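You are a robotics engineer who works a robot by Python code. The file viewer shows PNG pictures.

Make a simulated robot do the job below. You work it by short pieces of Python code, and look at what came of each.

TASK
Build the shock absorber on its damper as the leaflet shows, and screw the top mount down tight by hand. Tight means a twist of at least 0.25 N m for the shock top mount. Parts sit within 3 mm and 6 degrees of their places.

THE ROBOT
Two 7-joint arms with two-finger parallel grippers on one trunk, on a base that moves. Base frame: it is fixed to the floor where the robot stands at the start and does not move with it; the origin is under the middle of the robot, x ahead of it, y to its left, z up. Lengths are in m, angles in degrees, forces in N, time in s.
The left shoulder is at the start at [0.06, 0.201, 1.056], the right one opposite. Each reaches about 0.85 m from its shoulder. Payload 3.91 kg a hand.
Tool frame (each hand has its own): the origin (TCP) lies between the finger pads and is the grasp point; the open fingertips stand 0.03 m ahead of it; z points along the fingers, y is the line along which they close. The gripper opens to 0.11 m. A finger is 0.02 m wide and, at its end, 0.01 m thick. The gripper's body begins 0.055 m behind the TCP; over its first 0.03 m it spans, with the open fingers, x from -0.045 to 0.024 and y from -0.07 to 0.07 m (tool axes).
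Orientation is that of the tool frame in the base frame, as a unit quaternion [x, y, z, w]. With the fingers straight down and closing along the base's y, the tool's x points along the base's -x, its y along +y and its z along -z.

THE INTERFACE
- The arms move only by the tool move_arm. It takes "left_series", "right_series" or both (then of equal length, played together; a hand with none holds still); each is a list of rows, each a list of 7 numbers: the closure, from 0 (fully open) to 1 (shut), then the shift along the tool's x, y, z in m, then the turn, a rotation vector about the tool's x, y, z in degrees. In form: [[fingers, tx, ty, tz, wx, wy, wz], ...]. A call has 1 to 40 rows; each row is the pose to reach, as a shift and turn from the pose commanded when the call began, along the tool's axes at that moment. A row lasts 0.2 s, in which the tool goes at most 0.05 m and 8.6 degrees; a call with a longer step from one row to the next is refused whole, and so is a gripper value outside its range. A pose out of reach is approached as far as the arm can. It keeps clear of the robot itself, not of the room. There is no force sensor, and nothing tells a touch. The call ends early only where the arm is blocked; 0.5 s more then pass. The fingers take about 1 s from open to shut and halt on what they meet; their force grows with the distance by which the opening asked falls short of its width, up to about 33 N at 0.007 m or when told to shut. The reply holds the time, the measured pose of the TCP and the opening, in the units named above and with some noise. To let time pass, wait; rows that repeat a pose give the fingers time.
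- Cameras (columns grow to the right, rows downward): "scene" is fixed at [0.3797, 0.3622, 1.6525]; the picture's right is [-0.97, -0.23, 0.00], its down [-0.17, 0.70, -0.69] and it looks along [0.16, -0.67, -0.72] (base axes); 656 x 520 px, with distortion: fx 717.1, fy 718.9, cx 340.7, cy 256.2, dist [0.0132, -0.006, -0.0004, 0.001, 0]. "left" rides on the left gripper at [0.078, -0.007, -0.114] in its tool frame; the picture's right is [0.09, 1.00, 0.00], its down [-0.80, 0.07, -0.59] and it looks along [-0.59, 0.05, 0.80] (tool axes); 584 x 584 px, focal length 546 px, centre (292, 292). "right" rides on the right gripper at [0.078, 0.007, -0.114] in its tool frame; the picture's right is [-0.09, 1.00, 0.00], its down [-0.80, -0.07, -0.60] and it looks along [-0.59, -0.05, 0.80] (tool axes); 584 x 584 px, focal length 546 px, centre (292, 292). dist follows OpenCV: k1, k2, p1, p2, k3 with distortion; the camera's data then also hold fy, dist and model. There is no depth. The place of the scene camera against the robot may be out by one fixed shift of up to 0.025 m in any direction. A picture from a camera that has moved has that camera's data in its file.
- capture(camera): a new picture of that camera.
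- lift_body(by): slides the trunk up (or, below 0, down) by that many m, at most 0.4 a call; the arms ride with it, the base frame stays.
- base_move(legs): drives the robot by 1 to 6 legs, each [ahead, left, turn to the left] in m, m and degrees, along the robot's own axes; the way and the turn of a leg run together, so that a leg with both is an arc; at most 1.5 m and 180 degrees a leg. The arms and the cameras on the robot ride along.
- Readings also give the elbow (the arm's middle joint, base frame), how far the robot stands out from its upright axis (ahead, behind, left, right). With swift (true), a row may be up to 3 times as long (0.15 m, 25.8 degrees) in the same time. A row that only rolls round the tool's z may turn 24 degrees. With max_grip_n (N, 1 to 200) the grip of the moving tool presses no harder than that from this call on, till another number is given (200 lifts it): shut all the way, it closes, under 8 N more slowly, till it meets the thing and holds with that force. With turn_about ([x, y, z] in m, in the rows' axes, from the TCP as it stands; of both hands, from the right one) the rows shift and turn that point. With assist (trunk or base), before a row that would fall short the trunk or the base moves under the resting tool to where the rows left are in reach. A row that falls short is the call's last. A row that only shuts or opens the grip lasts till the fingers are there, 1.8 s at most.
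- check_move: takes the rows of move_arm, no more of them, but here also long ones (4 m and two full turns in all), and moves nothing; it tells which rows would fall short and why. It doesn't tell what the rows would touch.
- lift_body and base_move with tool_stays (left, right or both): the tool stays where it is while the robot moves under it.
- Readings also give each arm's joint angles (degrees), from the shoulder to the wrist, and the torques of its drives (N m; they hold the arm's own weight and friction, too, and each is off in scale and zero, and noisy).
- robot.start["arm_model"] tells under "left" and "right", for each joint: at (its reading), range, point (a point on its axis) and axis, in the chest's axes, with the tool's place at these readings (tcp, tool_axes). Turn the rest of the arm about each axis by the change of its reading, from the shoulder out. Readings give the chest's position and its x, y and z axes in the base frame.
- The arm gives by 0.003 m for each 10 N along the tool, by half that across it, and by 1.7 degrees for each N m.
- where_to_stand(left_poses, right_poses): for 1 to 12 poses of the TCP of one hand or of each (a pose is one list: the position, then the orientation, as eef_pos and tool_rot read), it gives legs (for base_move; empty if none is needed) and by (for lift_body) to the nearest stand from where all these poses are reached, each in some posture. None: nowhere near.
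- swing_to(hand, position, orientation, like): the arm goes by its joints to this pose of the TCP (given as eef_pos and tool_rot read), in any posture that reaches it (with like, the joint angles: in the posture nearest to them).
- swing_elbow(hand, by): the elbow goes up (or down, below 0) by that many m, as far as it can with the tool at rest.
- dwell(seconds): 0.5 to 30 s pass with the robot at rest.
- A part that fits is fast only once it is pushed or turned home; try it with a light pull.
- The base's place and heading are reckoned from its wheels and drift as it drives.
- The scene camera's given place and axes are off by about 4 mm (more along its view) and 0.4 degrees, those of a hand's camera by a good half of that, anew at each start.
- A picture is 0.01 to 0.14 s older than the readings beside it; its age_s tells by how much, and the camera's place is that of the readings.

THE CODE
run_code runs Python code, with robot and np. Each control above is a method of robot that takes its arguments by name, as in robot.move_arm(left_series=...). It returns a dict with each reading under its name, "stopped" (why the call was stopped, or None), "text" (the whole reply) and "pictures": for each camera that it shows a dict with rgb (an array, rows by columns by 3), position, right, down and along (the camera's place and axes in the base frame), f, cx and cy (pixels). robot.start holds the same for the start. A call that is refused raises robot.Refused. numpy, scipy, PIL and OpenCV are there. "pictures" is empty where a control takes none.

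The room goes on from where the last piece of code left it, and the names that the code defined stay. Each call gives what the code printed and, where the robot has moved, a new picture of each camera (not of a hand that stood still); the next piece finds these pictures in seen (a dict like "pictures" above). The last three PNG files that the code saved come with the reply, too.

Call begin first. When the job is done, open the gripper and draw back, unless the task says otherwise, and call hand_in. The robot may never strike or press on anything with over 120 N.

Request:
begin()

```text
The code runs in /workdir/runs/start0.
time_s: 0.0
left_eef_pos: [0.442, -0.0484, 1.1287]
left_tool_rot: [0.0, 1.0, 0.0, -0.001]
left_gripper_width: 0.11
left_joint angles: [-41.0, 37.6, -0.3, 69.6, -14.9, 86.3, 43.5]
left_joint torques: [-5.71, -11.65, 1.05, -7.68, 0.23, -0.01, 0.03]
left_elbow: [0.2144, 0.1644, 1.3567]
right_eef_pos: [0.3295, -0.3954, 1.2108]
right_tool_rot: [-0.001, 1.0, 0.0, -0.001]
right_gripper_width: 0.1098
right_joint angles: [18.3, -5.3, 5.4, 82.6, -19.2, 97.6, -16.3]
right_joint torques: [-1.37, -7.07, 1.99, -5.84, 0.02, 0.01, 0.02]
right_elbow: [0.0309, -0.3104, 1.3783]
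trunk travel left (down, up): [-0.5, 0.09]
robot x, y, heading: [0.0003, -0.0036, -0.2]
stands out: [0.496, 0.287, 0.298, 0.466]
chest position: [0.0015, -0.0013, 1.0564]
chest axes: [[1.0, 0.0, -0.0014], [0.0, 1.0, 0.001], [0.0014, -0.001, 1.0]]
at 0 s; pictures: scene, right, left
```

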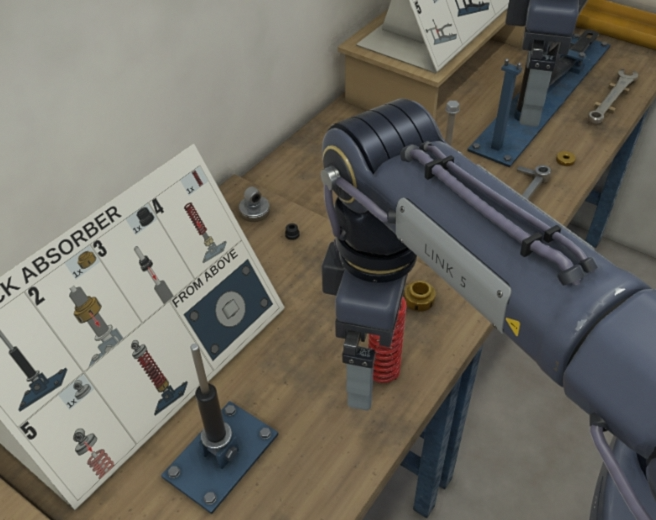

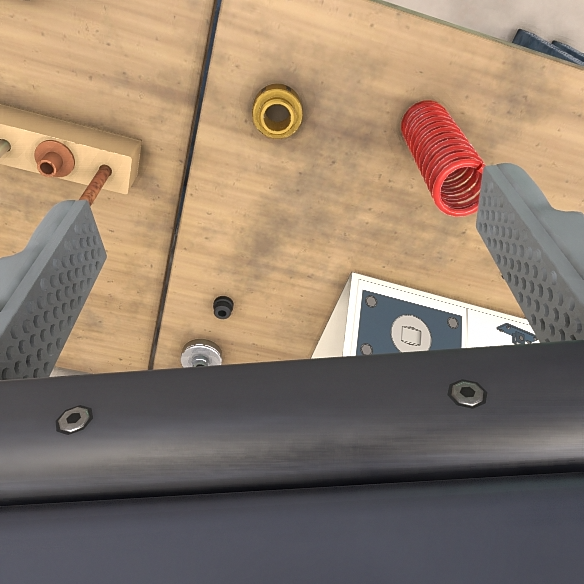

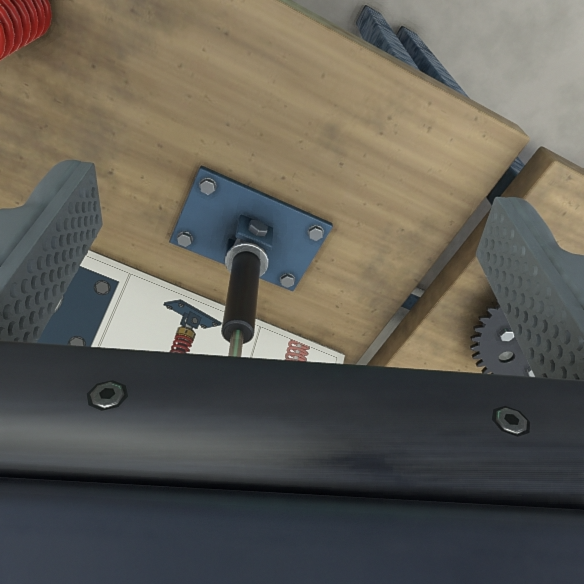

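```python
import json
from PIL import Image
s=robot.start
for k,v in s.items():
    if k not in('pictures','text'): print(k,v)
for c,p in s['pictures'].items():
    print(c,{k:(v if k!='rgb' else v.shape) for k,v in p.items()})
im=Image.fromarray(s['pictures']['scene']['rgb'])
im.crop((0,130,330,520)).resize((1320,1560),Image.LANCZOS).save('a.png')
```

```text
stopped None
time_s 0.0
left_eef_pos [0.442, -0.0484, 1.1287]
left_tool_rot [0.0, 1.0, 0.0, -0.001]
left_gripper_width 0.11
left_joint angles [-41.0, 37.6, -0.3, 69.6, -14.9, 86.3, 43.5]
left_joint torques [-5.71, -11.65, 1.05, -7.68, 0.23, -0.01, 0.03]
left_elbow [0.2144, 0.1644, 1.3567]
right_eef_pos [0.3295, -0.3954, 1.2108]
right_tool_rot [-0.001, 1.0, 0.0, -0.001]
right_gripper_width 0.1098
right_joint angles [18.3, -5.3, 5.4, 82.6, -19.2, 97.6, -16.3]
right_joint torques [-1.37, -7.07, 1.99, -5.84, 0.02, 0.01, 0.02]
right_elbow [0.0309, -0.3104, 1.3783]
trunk travel left (down, up) [-0.5, 0.09]
robot x, y, heading [0.0003, -0.0036, -0.2]
stands out [0.496, 0.287, 0.298, 0.466]
chest position [0.0015, -0.0013, 1.0564]
chest axes [[1.0, 0.0, -0.0014], [0.0, 1.0, 0.001], [0.0014, -0.001, 1.0]]
arm_model {'left': {'at': [-41.0, 37.55, -0.32, 69.62, -14.91, 86.31, 43.46], 'range': [[-129.0, 129.0], [-84.0, 118.0], [-147.0, 147.0], [2.0, 152.0], [-164.0, 164.0], [-115.0, 115.0], [-172.0, 172.0]], 'point': [[0.0588, 0.1471, -0.151], [0.0586, 0.2024, 0.0001], [0.1051, 0.192, 0.0896], [0.2136, 0.1677, 0.2984], [0.286, 0.0991, 0.2922], [0.4397, -0.0465, 0.279], [0.4398, -0.0466, 0.209]], 'axis': [[-0.0013, 0.3438, 0.939], [0.6564, 0.7087, -0.2586], [-0.4588, 0.1029, -0.8826], [0.6531, 0.7126, -0.2564], [-0.7246, 0.6864, 0.0621], [0.6877, 0.726, 0.0004], [-0.0019, 0.0012, 1.0]], 'slides': [False, False, False, False, False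, False, False], 'tcp': [0.4401, -0.0467, 0.074], 'tool_axes': [[-1.0, -0.0001, -0.0019], [-0.0001, 1.0, -0.0012], [0.0019, -0.0012, -1.0]]}, 'right': {'at': [18.29, -5.31, 5.38, 82.62, -19.18, 97.55, -16.31], 'range': [[-129.0, 129.0], [-84.0, 118.0], [-147.0, 147.0], [2.0, 152.0], [-164.0, 164.0], [-115.0, 115.0], [-172.0, 172.0]], 'point': [[0.0588, -0.1453, -0.1507], [0.0586, -0.2004, 0.0005], [0.0495, -0.2321, 0.0964], [0.0284, -0.3062, 0.3201], [0.1234, -0.334, 0.3334], [0.3252, -0.3931, 0.3617], [0.3253, -0.3932, 0.2917]], 'axis': [[0.0013, 0.342, -0.9397], [0.3134, 0.8922, 0.3251], [-0.0891, -0.3132, 0.9455], [0.2234, 0.9188, 0.3254], [0.9512, -0.2784, 0.1332], [0.2809, 0.9597, -0.0002], [0.0017, -0.0007, -1.0]], 'slides': [False, False, False, False, False, False, False], 'tcp': [0.3256, -0.3932, 0.1566], 'tool_axes': [[-1.0, 0.0001, -0.0017], [0.0001, 1.0, -0.0007], [0.0017, -0.0007, -1.0]]}}
scene {'position': array([0.3797, 0.3622, 1.6525]), 'right': array([-0.9729, -0.2313,  0.    ]), 'down': array([-0.1675,  0.7047, -0.6894]), 'along': array([ 0.1594, -0.6707, -0.7244]), 'f': 717.1, 'cx': 340.7, 'cy': 256.2, 'fy': 718.9, 'dist': array([ 0.0132, -0.006 , -0.0004,  0.001 ,  0.    ]), 'model': 'radial', 'age_s': 0.032, 'rgb': (520, 656, 3)}
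right {'position': array([ 0.2515, -0.3876,  1.3257]), 'right': array([0.0879, 0.9961, 0.0026]), 'down': array([ 0.8014, -0.0722,  0.5937]), 'along': array([ 0.5917, -0.0501, -0.8047]), 'f': 546.3, 'cx': 292.0, 'cy': 292.0, 'age_s': 0.028, 'rgb': (584, 584, 3)}
left {'position': array([ 0.3673, -0.0559,  1.2425]), 'right': array([-8.830e-02,  9.961e-01,  9.000e-04]), 'down': array([0.8021, 0.0706, 0.5931]), 'along': array([ 0.5906,  0.0531, -0.8052]), 'f': 546.3, 'cx': 292.0, 'cy': 292.0, 'age_s': 0.04, 'rgb': (584, 584, 3)}
at 0 s; pictures: a.png
```

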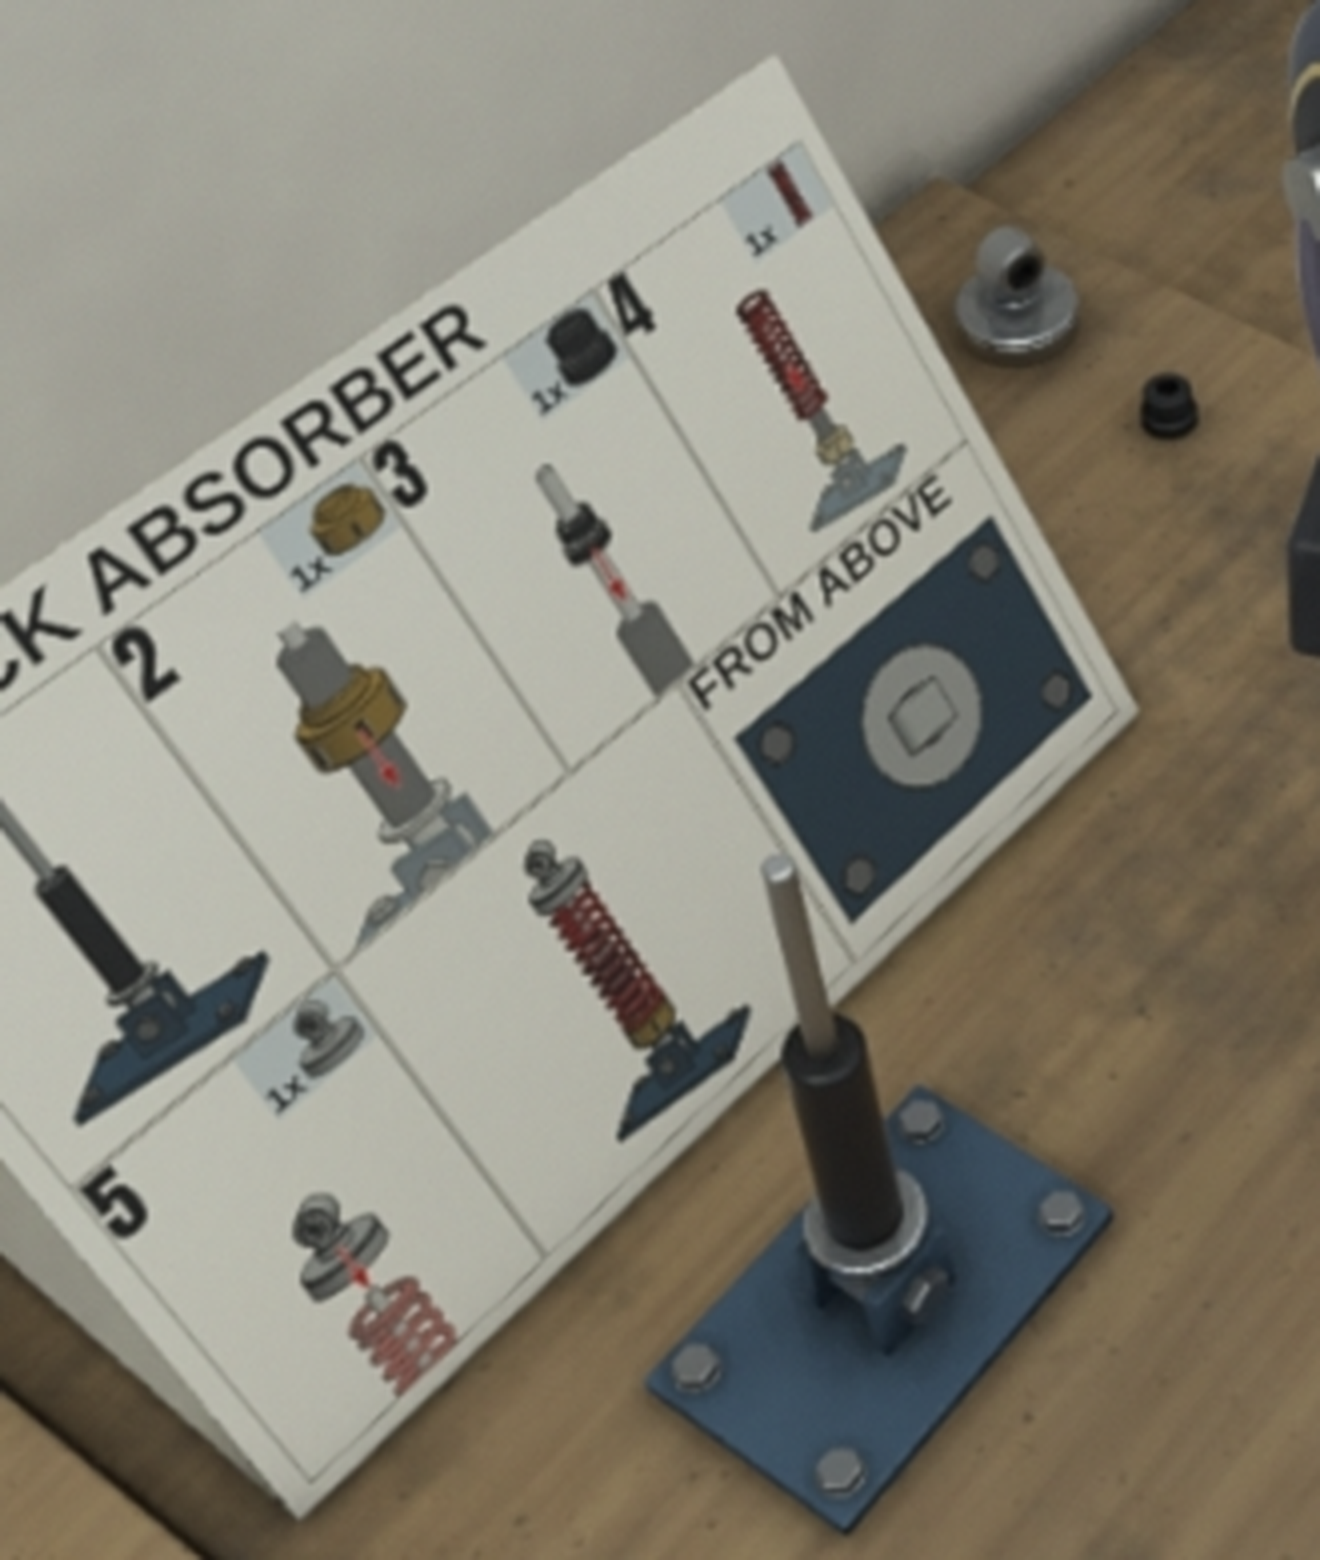

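```python
import cv2
from scipy.spatial.transform import Rotation as Rot
def ray(p,u,v):
    if 'dist' in p:
        K=np.array([[p['f'],0,p['cx']],[0,p['fy'],p['cy']],[0,0,1]])
        x,y=cv2.undistortPoints(np.array([[[u,v]]],float),K,np.array(p['dist']))[0,0]
    else:
        x=(u-p['cx'])/p['f'];y=(v-p['cy'])/p['f']
    d=x*np.array(p['right'])+y*np.array(p['down'])+np.array(p['along'])
    return np.array(p['position']),d/np.linalg.norm(d)
def proj(p,X):
    X=np.atleast_2d(X)-p['position']
    c=np.stack([X@p['right'],X@p['down'],X@p['along']],1)
    if 'dist' in p:
        K=np.array([[p['f'],0,p['cx']],[0,p['fy'],p['cy']],[0,0,1]])
        return cv2.projectPoints(c,np.zeros(3),np.zeros(3),K,np.array(p['dist']))[0].reshape(-1,2).squeeze()
    return np.stack([p['cx']+p['f']*c[:,0]/c[:,2],p['cy']+p['f']*c[:,1]/c[:,2]],1).squeeze()
def tri(*obs):
    A=np.zeros((3,3));b=np.zeros(3);rs=[ray(*o) for o in obs]
    for o,d in rs:
        M=np.eye(3)-np.outer(d,d);A+=M;b+=M@o
    X=np.linalg.solve(A,b)
    return X,[round(float(np.linalg.norm(np.cross(X-o,d))),4) for o,d in rs]
def onz(p,u,v,z):
    o,d=ray(p,u,v);return o+d*(z-o[2])/d[2]
np.set_printoptions(precision=4,suppress=True)
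P0=s['pictures'];S,L,R=P0['scene'],P0['left'],P0['right']
print('bolts')
print(tri((S,230,410),(L,184,239)))
print(tri((S,265,433),(L,208,186)))
print(tri((S,210,497),(L,316,233)))
print(tri((S,173.5,471),(L,288,281)))
print('collar',tri((S,421,289),(R,277,115)))
print('bump',tri((S,292,227),(R,223,311)))
print('mount',tri((S,254,207),(R,201,357)))
print('damper body top',tri((S,206,392),(L,238,331)))
print('leaflet corner',tri((S,284,308),(R,352,273)))
def crop(p,box,name,sc=4):
    im=Image.fromarray(p['rgb']).crop(box);im=im.resize((im.width*sc,im.height*sc),Image.BICUBIC);im.save(name)
crop(R,(150,60,500,380),'a.png',3)
```

```text
bolts
(array([ 0.6643, -0.1393,  0.7542]), [0.0031, 0.0031])
(array([ 0.6039, -0.1154,  0.7528]), [0.0021, 0.0021])
(array([ 0.6433, -0.0058,  0.76  ]), [0.0015, 0.0015])
(array([ 0.7037, -0.0287,  0.7613]), [0.0022, 0.0022])
collar (array([ 0.4327, -0.4168,  0.7683]), [0.0031, 0.0031])
bump (array([ 0.6794, -0.5121,  0.7668]), [0.0049, 0.0049])
mount (array([ 0.7664, -0.5585,  0.756 ]), [0.0054, 0.0054])
damper body top (array([ 0.6532, -0.0718,  0.9065]), [0.003, 0.003])
leaflet corner (array([ 0.6457, -0.3428,  0.7503]), [0.005, 0.005])
at 0 s; pictures: a.png
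```

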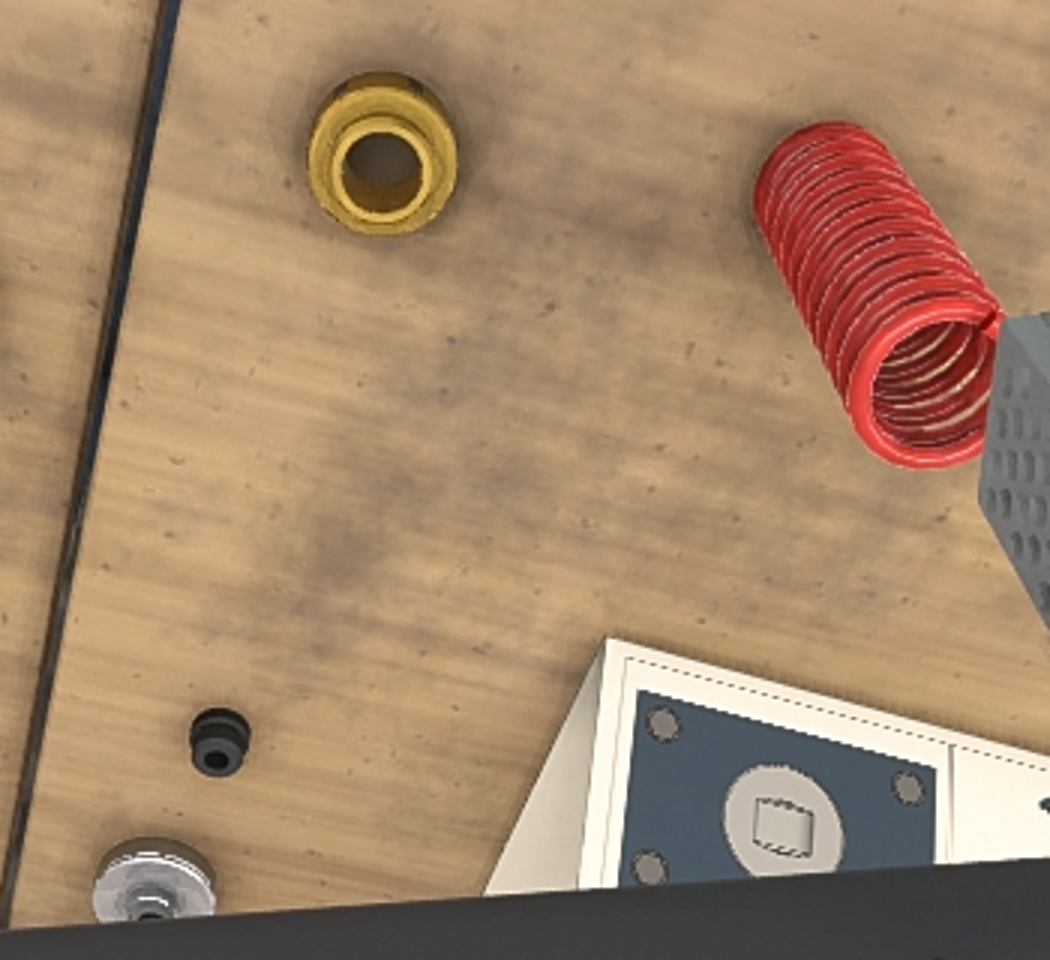

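```python
zt=0.745
for nm,p,u,v in [('edge L1',L,290,0),('edge L2',L,527,135),('edge R1',R,385,0),('edge R2',R,584,66),('seam R',R,219,0),('seam R2',R,152,370),('S edge',S,492,328),('S edge2',S,365,519),('leaf r',S,284,308),('leaf l',S,75,510),('leaf lb',S,0,445),('back corner',S,236,175),('spring base R',R,426,122),('spring base S',S,385,372)]:
    print(nm,onz(p,u,v,zt))
for z in (0.96,0.98,1.0,1.02): print(z,onz(S,195,347,z))
for z in (0.86,0.88,0.9,0.92): print(z,onz(R,461,187,z))
for z in (0.95,1.0,1.05): print(z,onz(S,194,144,z))
print(robot.where_to_stand(right_poses=[[0.766,-0.558,0.78,0,1,0,0],[0.653,-0.072,1.03,0,1,0,0],[0.433,-0.417,0.78,0,1,0,0]]))
```

```text
edge L1 [ 0.4392 -0.0507  0.745 ]
edge L2 [0.5316 0.1794 0.745 ]
edge R1 [ 0.3438 -0.3058  0.745 ]
edge R2 [ 0.4215 -0.104   0.745 ]
seam R [ 0.3299 -0.4624  0.745 ]
seam R2 [ 0.8024 -0.642   0.745 ]
S edge [ 0.3084 -0.3805  0.745 ]
S edge2 [ 0.4406 -0.0294  0.745 ]
leaf r [ 0.6426 -0.3431  0.745 ]
leaf l [0.8116 0.0463 0.745 ]
leaf lb [ 0.9582 -0.015   0.745 ]
back corner [ 0.8294 -0.6435  0.745 ]
spring base R [ 0.4652 -0.2603  0.745 ]
spring base S [ 0.4583 -0.2586  0.745 ]
0.96 [ 0.6664 -0.0941  0.96  ]
0.98 [ 0.6581 -0.0809  0.98  ]
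1.0 [ 0.6498 -0.0678  1.    ]
1.02 [ 0.6415 -0.0546  1.02  ]
0.86 [ 0.4873 -0.2497  0.86  ]
0.88 [ 0.4772 -0.2556  0.88  ]
0.9 [ 0.4671 -0.2615  0.9   ]
0.92 [ 0.4569 -0.2674  0.92  ]
0.95 [ 0.8176 -0.4729  0.95  ]
1.0 [ 0.7864 -0.4134  1.    ]
1.05 [ 0.7552 -0.354   1.05  ]
{'stopped': None, 'text': 'legs: [[0.225, -0.075, 0.0], [0.0, 0.0, 30.0]]\nby: 0.0', 'legs': [[0.225, -0.075, 0.0], [0.0, 0.0, 30.0]], 'by': 0.0, 'pictures': {}}
at 0 s; pictures: scene
```

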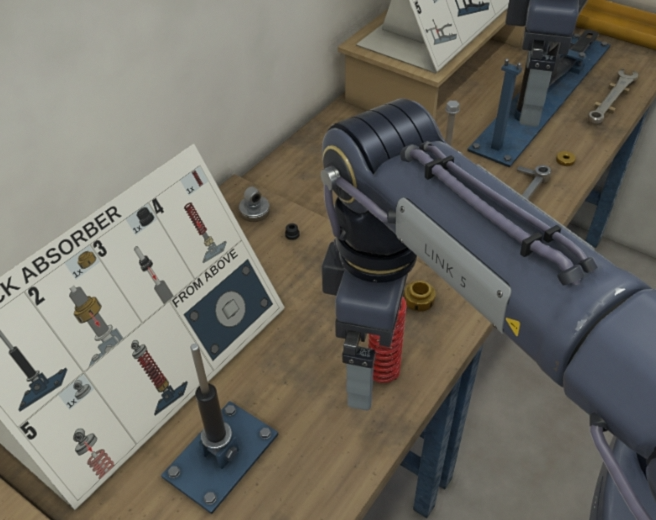

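```python
last=dict(s)
def meas(h,r=None):
    r=r or last
    return np.array(r[h+'_eef_pos'],float),Rot.from_quat(r[h+'_tool_rot'])
cmd={h:meas(h) for h in('left','right')}
grip={'left':0.0,'right':0.0}
def upd(r):
    global last
    for k,v in r.items(): last[k]=v
    return r
def sync(h=None):
    for k in([h] if h else ('left','right')): cmd[k]=meas(k)
def mkrows(h,way,step=0.03,ang=7.0,g=None):
    p0,R0=cmd[h];rows=[];pp,RR=p0,R0;g=grip[h] if g is None else g
    for p,Rr in way:
        p=np.array(p,float);dv=(RR.inv()*Rr).as_rotvec()
        n=max(1,int(np.ceil(np.linalg.norm(p-pp)/step-1e-6)),int(np.ceil(np.degrees(np.linalg.norm(dv))/ang-1e-6)))
        for i in range(1,n+1):
            q=pp+(p-pp)*i/n;Q=RR*Rot.from_rotvec(dv*i/n)
            rows.append((q,Q))
        pp,RR=p,Rr
    return rows
def torow(h,q,Q,g):
    p0,R0=cmd[h]
    return [float(g)]+list(map(float,R0.inv().apply(q-p0)))+list(map(float,np.degrees((R0.inv()*Q).as_rotvec())))
def status(h):
    p,Rr=meas(h);pc,Rc=cmd[h]
    print(h,'p',p,'err mm',np.round((p-pc)*1000,1),'rot err',np.round(np.degrees((Rr*Rc.inv()).as_rotvec()),2),'w',last[h+'_gripper_width'],'q',last[h+'_joint angles'],'tq',last[h+'_joint torques'])
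def path(h,way,step=0.03,ang=7.0,g=None,quiet=False,**kw):
    if g is not None: grip[h]=g
    ps=mkrows(h,way,step,ang)
    while ps:
        n=40
        # keep each call under 170 degrees of turn
        ch=ps[:n]
        for i,(q,Q) in enumerate(ch):
            if (cmd[h][1].inv()*Q).magnitude()>np.radians(165): ch=ch[:i];break
        ps=ps[len(ch):]
        r=upd(robot.move_arm(**{h+'_series':[torow(h,q,Q,grip[h]) for q,Q in ch]},**kw))
        cmd[h]=ch[-1]
        if r['stopped']:
            print('STOPPED',r['stopped']);status(h);sync(h);return False
    if not quiet: status(h)
    return True
def go(h,p=None,Rr=None,**kw):
    return path(h,[(cmd[h][0] if p is None else p,cmd[h][1] if Rr is None else Rr)],**kw)
def rel(h,d,**kw): return go(h,cmd[h][0]+np.array(d),**kw)
def chk(h,way):
    rows=[torow(h,np.array(q,float),Q,grip[h]) for q,Q in way]
    print(robot.check_move(**{h+'_series':rows})['text'])
def setgrip(h,g,**kw):
    grip[h]=g
    r=upd(robot.move_arm(**{h+'_series':[[g,0,0,0,0,0,0]]},**kw));status(h);return r
DOWN=Rot.from_quat([0,1,0,0])
def ori(yaw,tilt,roll=0):
    # fingers tilted by tilt from straight down toward heading yaw; roll 0: camera under/behind, 180: camera on top
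    return Rot.from_euler('z',yaw,degrees=True)*Rot.from_euler('y',-tilt,degrees=True)*DOWN*Rot.from_euler('z',roll,degrees=True)
def cap(c):
    r=robot.capture(camera=c);upd({k:v for k,v in r.items() if k!='pictures'});return r['pictures'][c]
print(ori(-22,30).as_matrix())
tg=([0.52,-0.08,1.16],ori(-22,28))
chk('left',[tg])
go('left',*tg)
print(last['text'])
```

```text
[[-0.803   0.3746  0.4636]
 [ 0.3244  0.9272 -0.1873]
 [-0.5     0.     -0.866 ]]
every row is in reach
left p [ 0.521  -0.0808  1.1605] err mm [ 1.  -0.8  0.5] rot err [-0.01 -0.41  0.27] w 0.11 q [-40.8, 35.4, 1.4, 71.5, -27.8, 61.2, 26.4] tq [-6.14, -11.19, 1.25, -8.28, 0.02, -0.48, 0.07]
time_s: 1.7
left_eef_pos: [0.521, -0.0808, 1.1605]
left_tool_rot: [0.183, 0.952, -0.045, 0.241]
left_gripper_width: 0.11
left_joint angles: [-40.8, 35.4, 1.4, 71.5, -27.8, 61.2, 26.4]
left_joint torques: [-6.14, -11.19, 1.25, -8.28, 0.02, -0.48, 0.07]
left_elbow: [0.2051, 0.177, 1.3581]
right_eef_pos: [0.3293, -0.3953, 1.2109]
right_tool_rot: [-0.001, 1.0, 0.0, -0.001]
right_gripper_width: 0.1098
right_joint angles: [18.3, -5.3, 5.4, 82.6, -19.1, 97.6, -16.3]
right_joint torques: [-1.4, -7.05, 1.98, -5.88, 0.0, 0.01, 0.02]
right_elbow: [0.0309, -0.3104, 1.3783]
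left joints allow a turn about the tool's z of: [210.0, -190.0]
trunk travel left (down, up): [-0.5, 0.09]
robot x, y, heading: [0.0003, -0.0036, -0.2]
stands out: [0.566, 0.287, 0.298, 0.466]
chest position: [0.0015, -0.0012, 1.0564]
chest axes: [[1.0, 0.0, -0.0014], [0.0, 1.0, 0.0009], [0.0014, -0.0009, 1.0]]
at 2 s; pictures: scene, left
```

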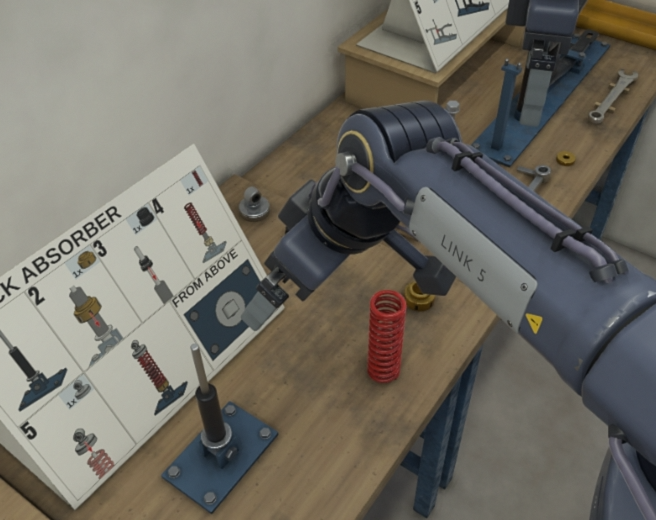

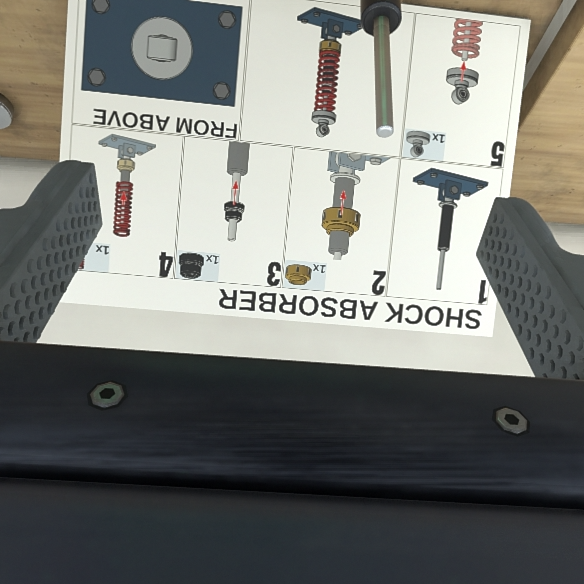

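```python
L1=seen['left'];S1=seen['scene']
im=Image.fromarray(L1['rgb']).crop((60,0,540,335)).rotate(180);im.resize((im.width*3,im.height*3),Image.LANCZOS).save('a.png')
im=Image.fromarray(L1['rgb']).crop((160,140,400,300)).rotate(180);im.resize((im.width*6,im.height*6),Image.LANCZOS).save('b.png')
crop(S1,(220,150,480,400),'c.png',4)
print(tri((S1,195,347),(L1,385,131)))
```

```text
(array([ 0.6519, -0.0708,  1.0001]), [0.003, 0.003])
at 2 s; pictures: a.png, b.png, c.png
```

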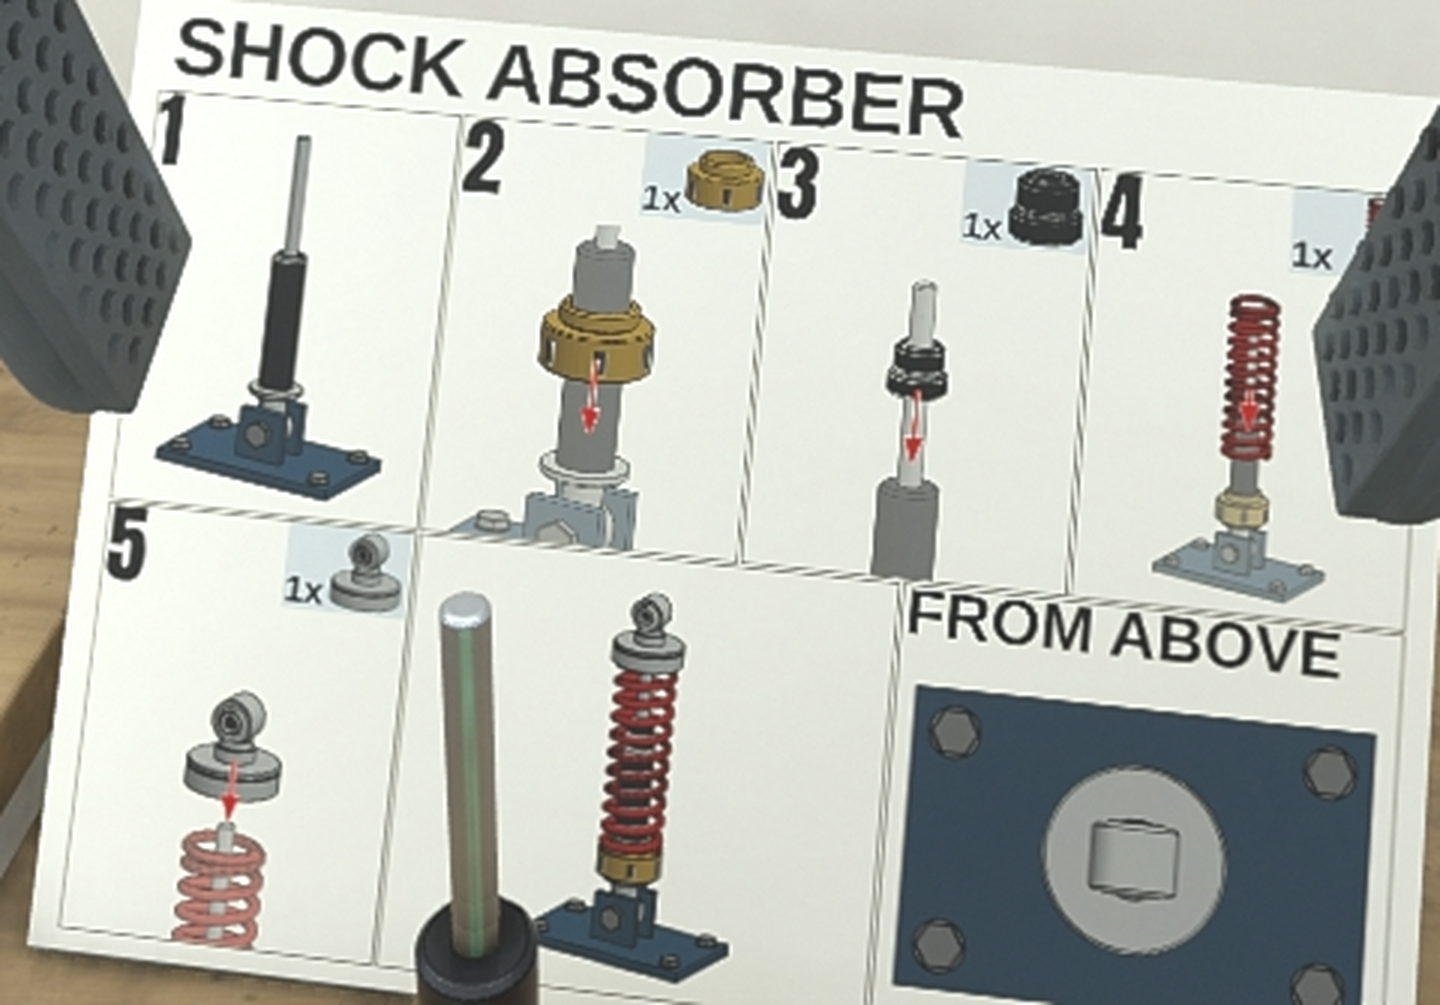

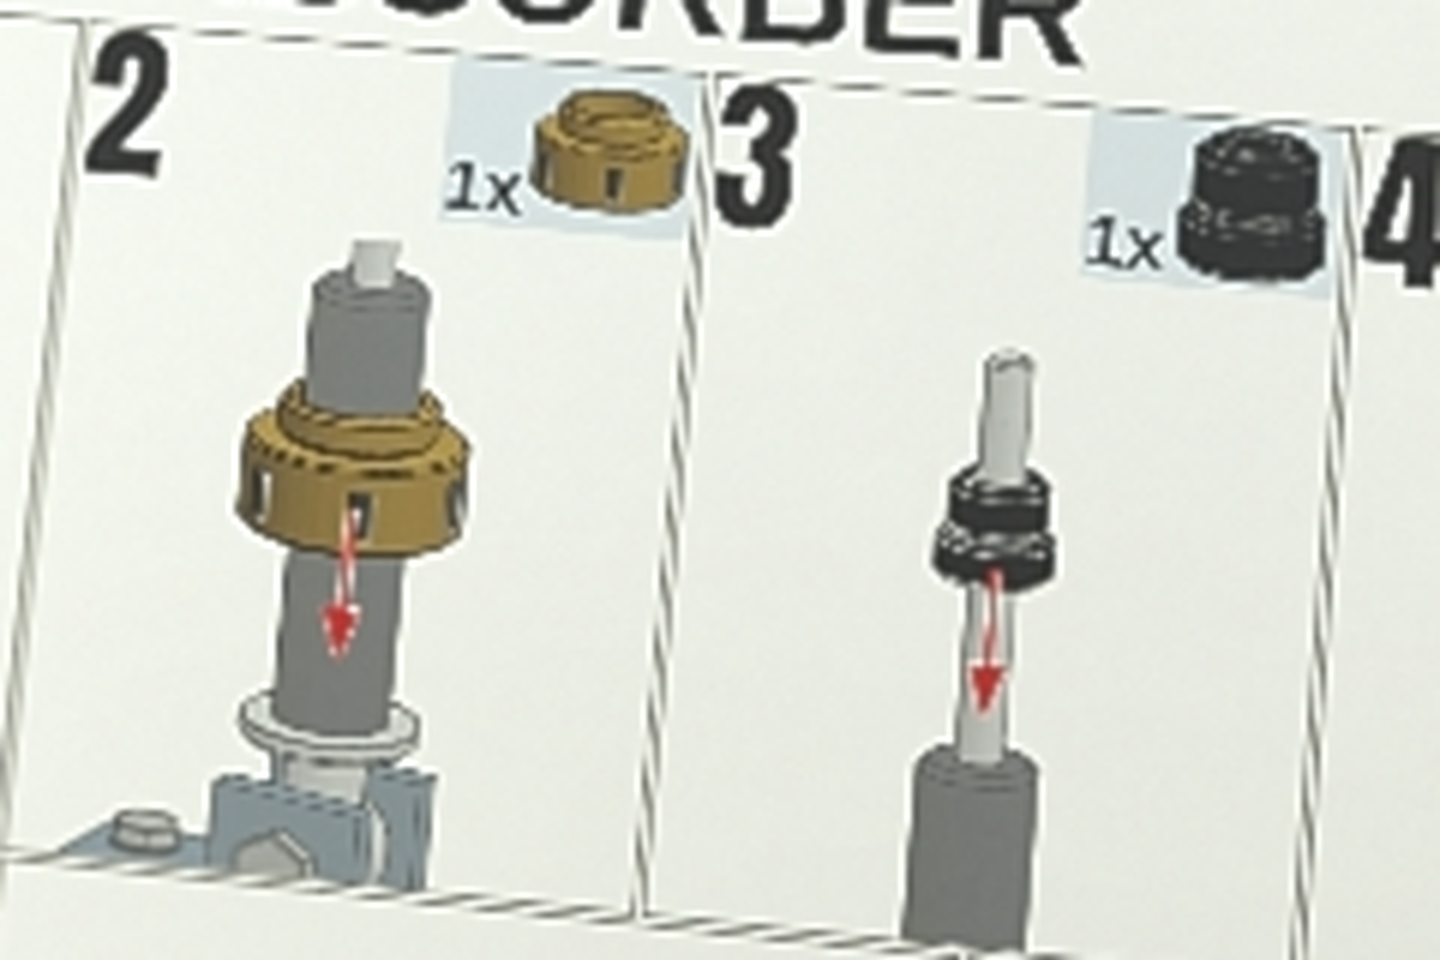

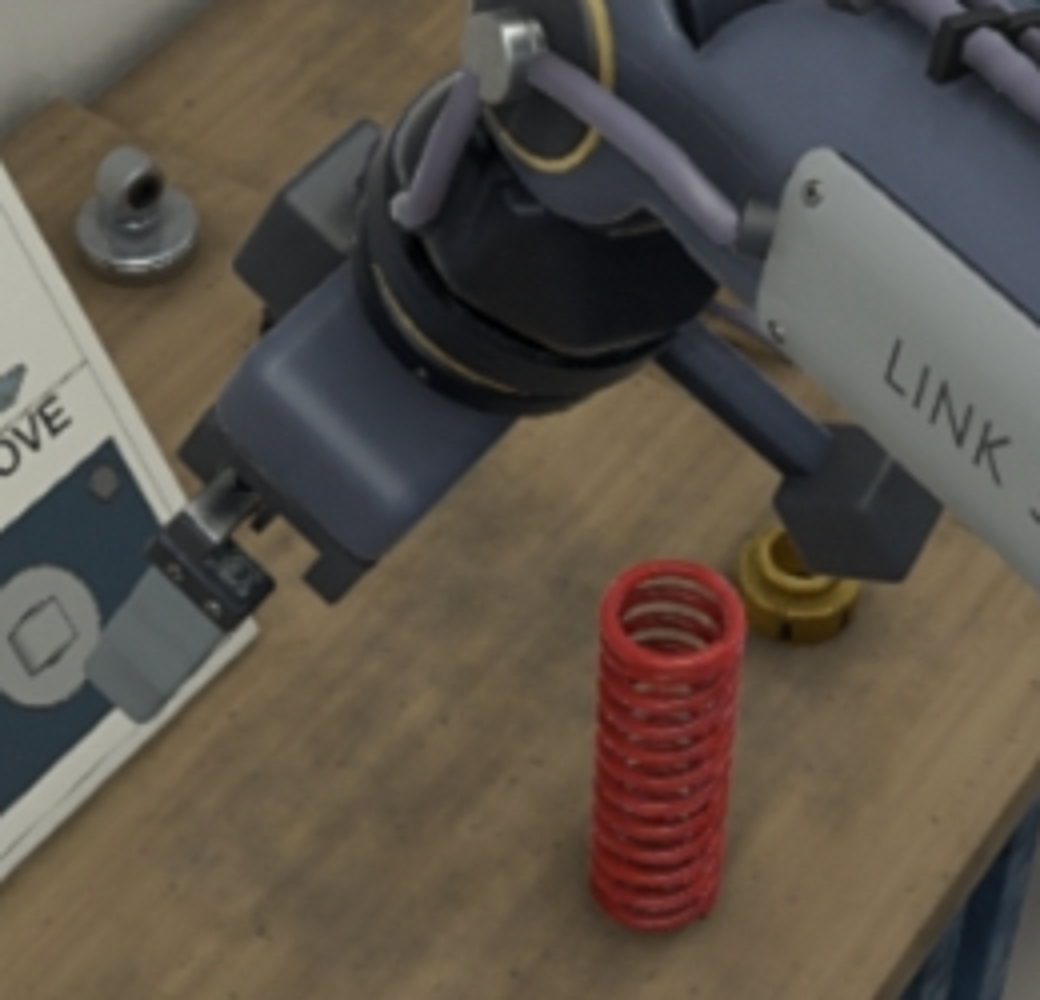

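```python
AM=s['arm_model']
def fk(h,q,full=False):
    m=AM[h];T=np.eye(4);pts=[]
    for a0,a,p,ax in zip(m['at'],q,m['point'],m['axis']):
        ax=np.array(ax)/np.linalg.norm(ax);p=np.array(p)
        pts.append(T[:3,:3]@p+T[:3,3])
        M=np.eye(4);M[:3,:3]=Rot.from_rotvec(ax*np.radians(a-a0)).as_matrix();M[:3,3]=p-M[:3,:3]@p
        T=T@M
    P=T[:3,:3]@np.array(m['tcp'])+T[:3,3];Rm=T[:3,:3]@np.array(m['tool_axes']).T
    return (P,Rot.from_matrix(Rm),np.array(pts)) if full else (P,Rot.from_matrix(Rm))
def chest():
    return np.array(last['chest position']),Rot.from_matrix(np.array(last['chest axes']).T)
from scipy.optimize import least_squares
def ik(h,p,Rr,q0,ch=None,w=0.0005):
    cp,cR=ch or chest();pl=cR.inv().apply(np.array(p)-cp);Rl=cR.inv()*Rr
    rg=np.array(AM[h]['range']);mid=rg.mean(1);half=(rg[:,1]-rg[:,0])/2
    def f(q):
        P,Q=fk(h,q)
        return np.r_[(P-pl)*10,(Q*Rl.inv()).as_rotvec()*2,0.01*((q-mid)/half)**3,w*(q-q0)/10]
    q0=np.clip(np.array(q0,float),rg[:,0]+1,rg[:,1]-1)
    r=least_squares(f,q0,bounds=(rg[:,0]+.5,rg[:,1]-.5))
    P,Q,pts=fk(h,r.x,True)
    return np.round(r.x,0),round(float(np.linalg.norm(P-pl)),4),round(float(np.degrees((Q*Rl.inv()).magnitude())),1),cR.apply(pts[3])+cp
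P,Q=fk('left',last['left_joint angles']);cp,cR=chest();print(cR.apply(P)+cp,last['left_eef_pos'])
go('left',[0.40,0.12,1.2],ori(-10,10))
r=upd(robot.base_move(legs=[[0,0,-21.5]]));sync();print(r['text'])
```

```text
[ 0.5197 -0.0798  1.1623] [0.521, -0.0808, 1.1605]
left p [0.4016 0.119  1.2009] err mm [ 1.6 -1.   0.9] rot err [-0.04  0.09 -0.03] w 0.11 q [-33.5, 8.3, -1.8, 87.9, -20.4, 85.0, 21.9] tq [-3.94, -5.72, 1.49, -8.2, 0.14, -0.12, 0.0]
time_s: 5.9
left_eef_pos: [0.4169, -0.0403, 1.2014]
left_tool_rot: [0.275, 0.957, -0.024, 0.084]
left_gripper_width: 0.11
left_joint angles: [-33.5, 8.3, -1.8, 87.9, -20.5, 85.0, 21.9]
left_joint torques: [-3.7, -5.72, 1.33, -7.46, 0.22, -0.31, -0.02]
left_elbow: [0.2025, 0.2316, 1.3822]
right_eef_pos: [0.1561, -0.4896, 1.2112]
right_tool_rot: [0.19, 0.982, 0.001, 0.0]
right_gripper_width: 0.1098
right_joint angles: [18.3, -5.2, 5.4, 82.5, -19.1, 97.6, -16.3]
right_joint torques: [-1.52, -6.56, 2.15, -5.92, -0.08, 0.09, 0.05]
right_elbow: [-0.0866, -0.2998, 1.3784]
trunk travel left (down, up): [-0.5, 0.09]
robot x, y, heading: [-0.0005, -0.0006, -22.0]
stands out: [0.438, 0.287, 0.366, 0.465]
chest position: [0.001, -0.0011, 1.0564]
chest axes: [[0.927, -0.3751, -0.0011], [0.3751, 0.927, 0.0004], [0.0009, -0.0007, 1.0]]
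at 6 s; pictures: scene, right, left
```

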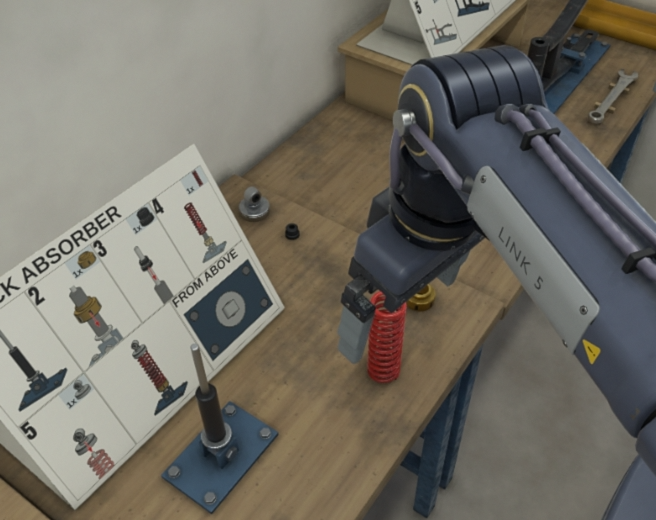

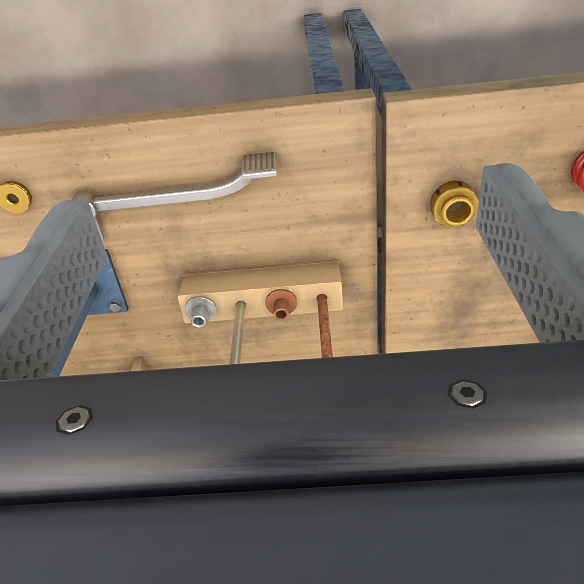

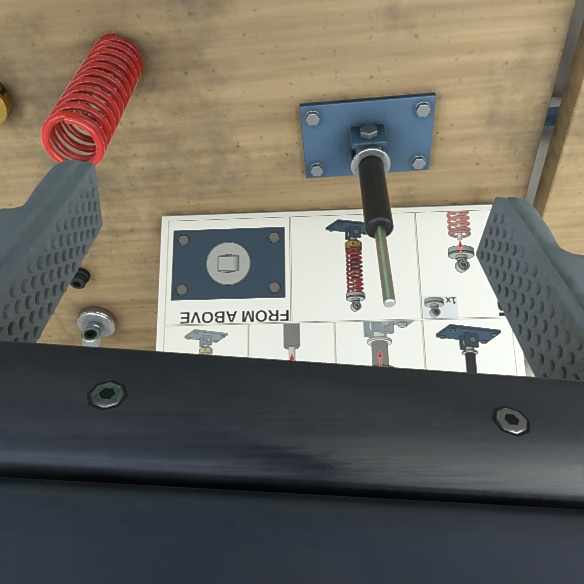

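```python
H=-22.0;RH=Rot.from_euler('z',H,degrees=True)
def W(n,t,z): return RH.apply([n,t,z])
def T(p): return RH.inv().apply(p)
R2,L2=seen['right'],seen['left']
print('rod base',T(onz(R2,322,298,0.765)),T(onz(R2,241,303,0.765)))
print('rod top',T(tri((S1,453,106),(R,95,190))[0]))
print('spring top',tri((S1,387.5,303),(L2,74,137)),T(tri((S1,387.5,303),(L2,74,137))[0]))
print('damper',T([0.652,-0.071,1]),'collar',T([0.4327,-0.4168,0.768]),'bump',T([0.679,-0.512,0.76]),'mount',T([0.766,-0.558,0.76]))
def tcp_for(g,Rr,d): return np.array(g)-Rr.apply([0,0,d])
rng=np.random.default_rng(0)
def ikall(h,p,Rr,ch=None,n=10):
    out=[];rg=np.array(AM[h]['range'])
    for i in range(n):
        q0=rng.uniform(rg[:,0]*0.8,rg[:,1]*0.8);q0[3]=80;q0[:3]=[0,10,0]
        q,e,ea,el=ik(h,p,Rr,q0,ch,w=0.0)
        if e<0.002 and ea<1 and not any(np.abs(q-o[0]).max()<15 for o in out): out.append((q,np.round(T(el),2)))
    return out
ch=(W(0.1,0,1.056),RH)
for nm,g,yaw in [('collar',(0.556,-0.227,0.762),0),('bump',(0.82,-0.224,0.762),0),('damper hi',(0.633,0.177,1.03),30),('damper lo',(0.633,0.177,0.81),30)]:
    Rr=ori(H+yaw,52,180)
    print(nm)
    for o in ikall('right',tcp_for(W(*g),Rr,0.02),Rr,ch):print('   ',o)
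```

```text
rod base [ 0.6755 -0.3848  0.765 ] [ 0.674  -0.4895  0.765 ]
rod top [ 0.5728 -0.335   1.0336]
spring top (array([ 0.4658, -0.2822,  0.8798]), [0.0014, 0.0014]) [ 0.5376 -0.0872  0.8798]
damper [0.6311 0.1784 1.    ] collar [ 0.5573 -0.2244  0.768 ] bump [ 0.8214 -0.2204  0.76  ] mount [ 0.9193 -0.2304  0.76  ]
collar
    (array([ -36.,   91.,  -55.,  131.,   -6.,  -73., -134.]), array([ 0.43, -0.01,  1.12]))
    (array([ 61.,  75.,  41., 131.,   1., -64., 105.]), array([ 0.32, -0.5 ,  1.04]))
bump
    (array([ 31.,  77.,  38.,  77.,  32., -32.,  93.]), array([ 0.44, -0.39,  1.07]))
    (array([-23.,  86., -57.,  77., 149.,  29.,  64.]), array([ 0.47, -0.09,  1.12]))
    (array([ -23.,   87.,  -58.,   77.,  -31.,  -30., -115.]), array([ 0.47, -0.08,  1.12]))
damper hi
    (array([-49.,  45.,  -7.,  93., -82.,  17., -97.]), array([ 0.32, -0.11,  1.34]))
    (array([-80.,  61., -58.,  93., -98., -17., -54.]), array([0.21, 0.02, 1.31]))
    (array([-17.,  53.,  41.,  93.,  76., -45.,  80.]), array([ 0.42, -0.2 ,  1.28]))
    (array([-79.,  60., -56.,  93.,  80.,  16., 127.]), array([0.21, 0.01, 1.31]))
damper lo
    (array([-10.,  81.,  35.,  94.,  35., -49., 107.]), array([ 0.49, -0.17,  1.13]))
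    (array([ -73.,   90.,  -50.,   94.,  -21.,  -26., -115.]), array([0.26, 0.1 , 1.17]))
    (array([-78.,  96., -58.,  94., 152.,  30.,  81.]), array([0.23, 0.12, 1.13]))
at 6 s; pictures: none, as the robot has not moved
```

```python
go('left',W(0.36,0.33,1.2),ori(H-20,10))
def swing(h,p,Rr,like=None):
    kw={} if like is None else {'like':[float(x) for x in like]}
    r=upd(robot.swing_to(hand=h,position=[float(x) for x in p],orientation=[float(x) for x in Rr.as_quat()],**kw))
    sync(h)
    if r['stopped']: print('STOPPED',r['stopped'])
    else: cmd[h]=(np.array(p,float),Rr)
    status(h)
Rr=ori(H,45,180);p=W(0.5,-0.22,1.08)
q,e,ea,el=ik('right',p,Rr,[40,60,40,110,30,-50,95]);print(q,e,ea,T(el))
swing('right',p,Rr,q)
print(last['text'])
```

```text
left p [0.4575 0.1707 1.2001] err mm [ 0.1 -0.4  0.1] rot err [-0.32  0.05 -0.02] w 0.11 q [-17.6, -7.7, -17.6, 90.1, -18.4, 87.5, -22.5] tq [-2.95, -2.03, 2.33, -7.9, 0.29, -0.11, 0.09]
[ 61.  26.  85. 117.  94. -48.  62.] 0.0 0.0 [ 0.1324 -0.427   1.2953]
right p [ 0.3833 -0.3912  1.0789] err mm [ 2.1  0.1 -1.1] rot err [ 0.17 -0.17  0.13] w 0.1098 q [59.9, 23.9, 82.3, 117.1, 95.3, -45.6, 63.1] tq [-2.37, -10.97, 4.29, -4.95, -0.41, 0.35, -0.01]
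time_s: 12.7
left_eef_pos: [0.4588, 0.1719, 1.1984]
left_tool_rot: [0.357, 0.93, -0.034, 0.082]
left_gripper_width: 0.11
left_joint angles: [-17.6, -7.7, -17.7, 90.2, -18.4, 87.4, -22.6]
left_joint torques: [-2.75, -2.65, 2.09, -7.64, 0.3, -0.21, 0.03]
left_elbow: [0.1402, 0.2992, 1.3635]
right_eef_pos: [0.3833, -0.3912, 1.0789]
right_tool_rot: [0.907, -0.176, 0.377, 0.071]
right_gripper_width: 0.1098
right_joint angles: [59.9, 23.9, 82.3, 117.1, 95.3, -45.6, 63.1]
right_joint torques: [-2.37, -10.97, 4.29, -4.95, -0.41, 0.35, -0.01]
right_elbow: [-0.038, -0.4349, 1.3048]
trunk travel left (down, up): [-0.5, 0.09]
robot x, y, heading: [-0.0005, -0.0006, -22.0]
stands out: [0.53, 0.287, 0.404, 0.499]
chest position: [0.002, -0.0003, 1.0554]
chest axes: [[0.9274, -0.3742, -0.0011], [0.3742, 0.9274, 0.0], [0.001, -0.0004, 1.0]]
at 13 s; pictures: scene, right, left
```

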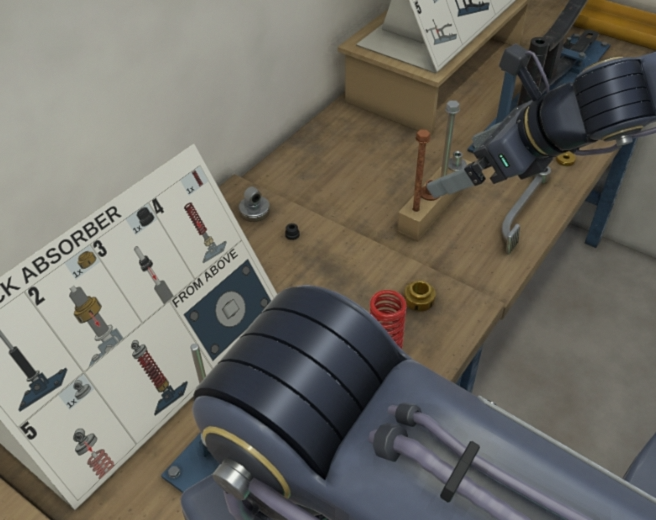

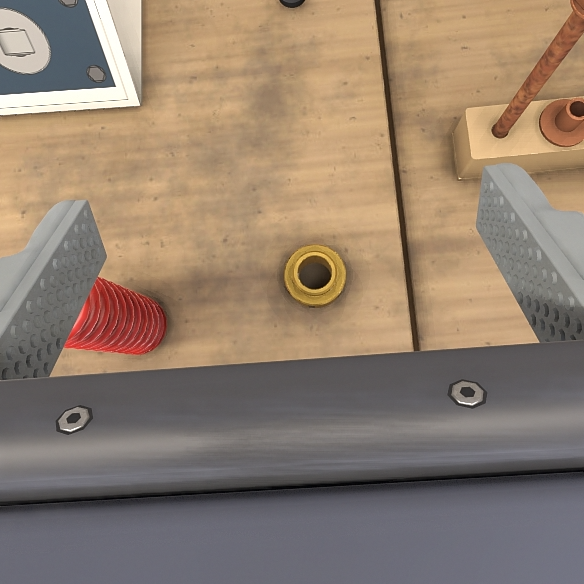

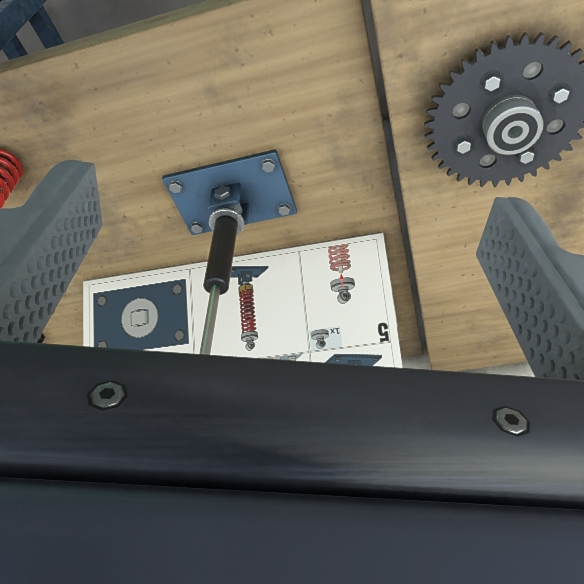

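```python
r=upd(robot.base_move(legs=[[0.08,0,0]]));sync();print(r['stopped'],r['robot x, y, heading'],r['stands out'])
Rl=ori(H-75,40,0);pl=W(0.58,0.37,1.06)
print(ik('left',pl,Rl,last['left_joint angles']))
chk('left',[(pl,Rl)])
```

```text
None [0.0701, -0.0307, -21.8] [0.53, 0.287, 0.404, 0.498]
(array([  39.,   28.,   16.,   72.,   14.,   81., -104.]), 0.0, 0.0, array([0.3926, 0.2706, 1.3027]))
every row is in reach
at 14 s; pictures: scene, right, left
```

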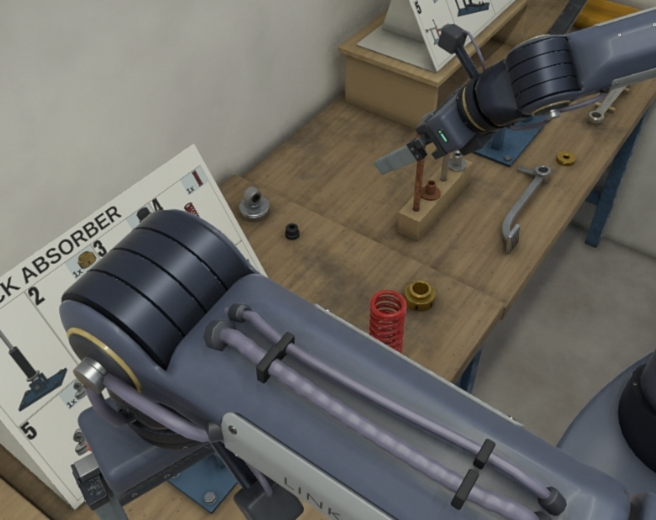

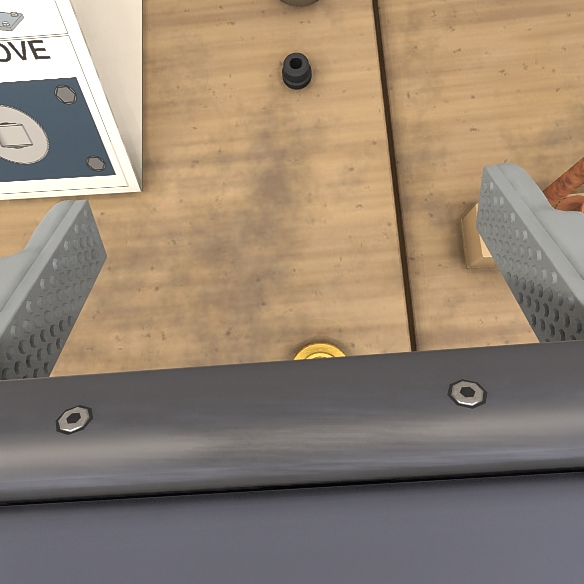

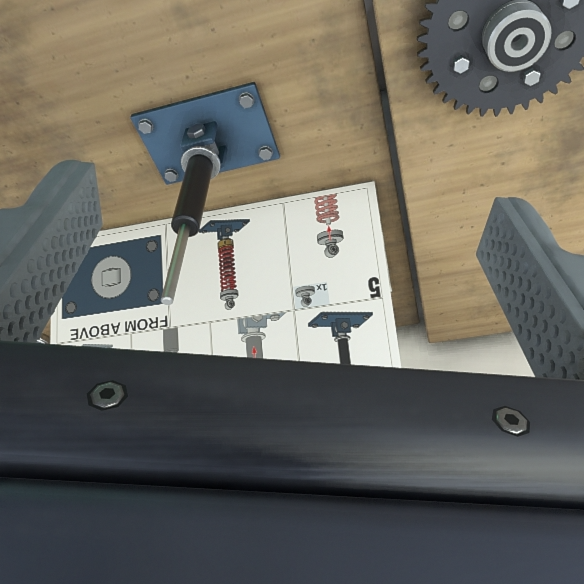

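```python
Rl=ori(H-80,40,0);pl=W(0.59,0.39,1.06)
go('left',pl,Rl)
way=[(W(0.57,-0.05,1.12),ori(H+20,50,180)),(W(0.57,0.14,1.10),ori(H+30,52,180))]
chk('right',way)
path('right',way)
```

```text
left p [0.6935 0.1415 1.0598] err mm [ 0.4  0.9 -0.2] rot err [-0.28 -0.04 -0.07] w 0.11 q [16.5, 33.5, -24.2, 62.7, 32.8, 93.1, -119.4] tq [-6.82, -13.34, 0.1, -7.61, 0.75, 0.35, 0.08]
every row is in reach
right p [ 0.5822 -0.0837  1.099 ] err mm [ 1.3  0.  -1. ] rot err [ 0.09 -0.1   0.21] w 0.1098 q [-5.5, 51.4, 62.5, 98.8, 77.7, -58.6, 72.8] tq [-3.87, -14.83, 5.47, -3.93, -0.77, 0.32, 0.03]
at 20 s; pictures: scene, right, left
```

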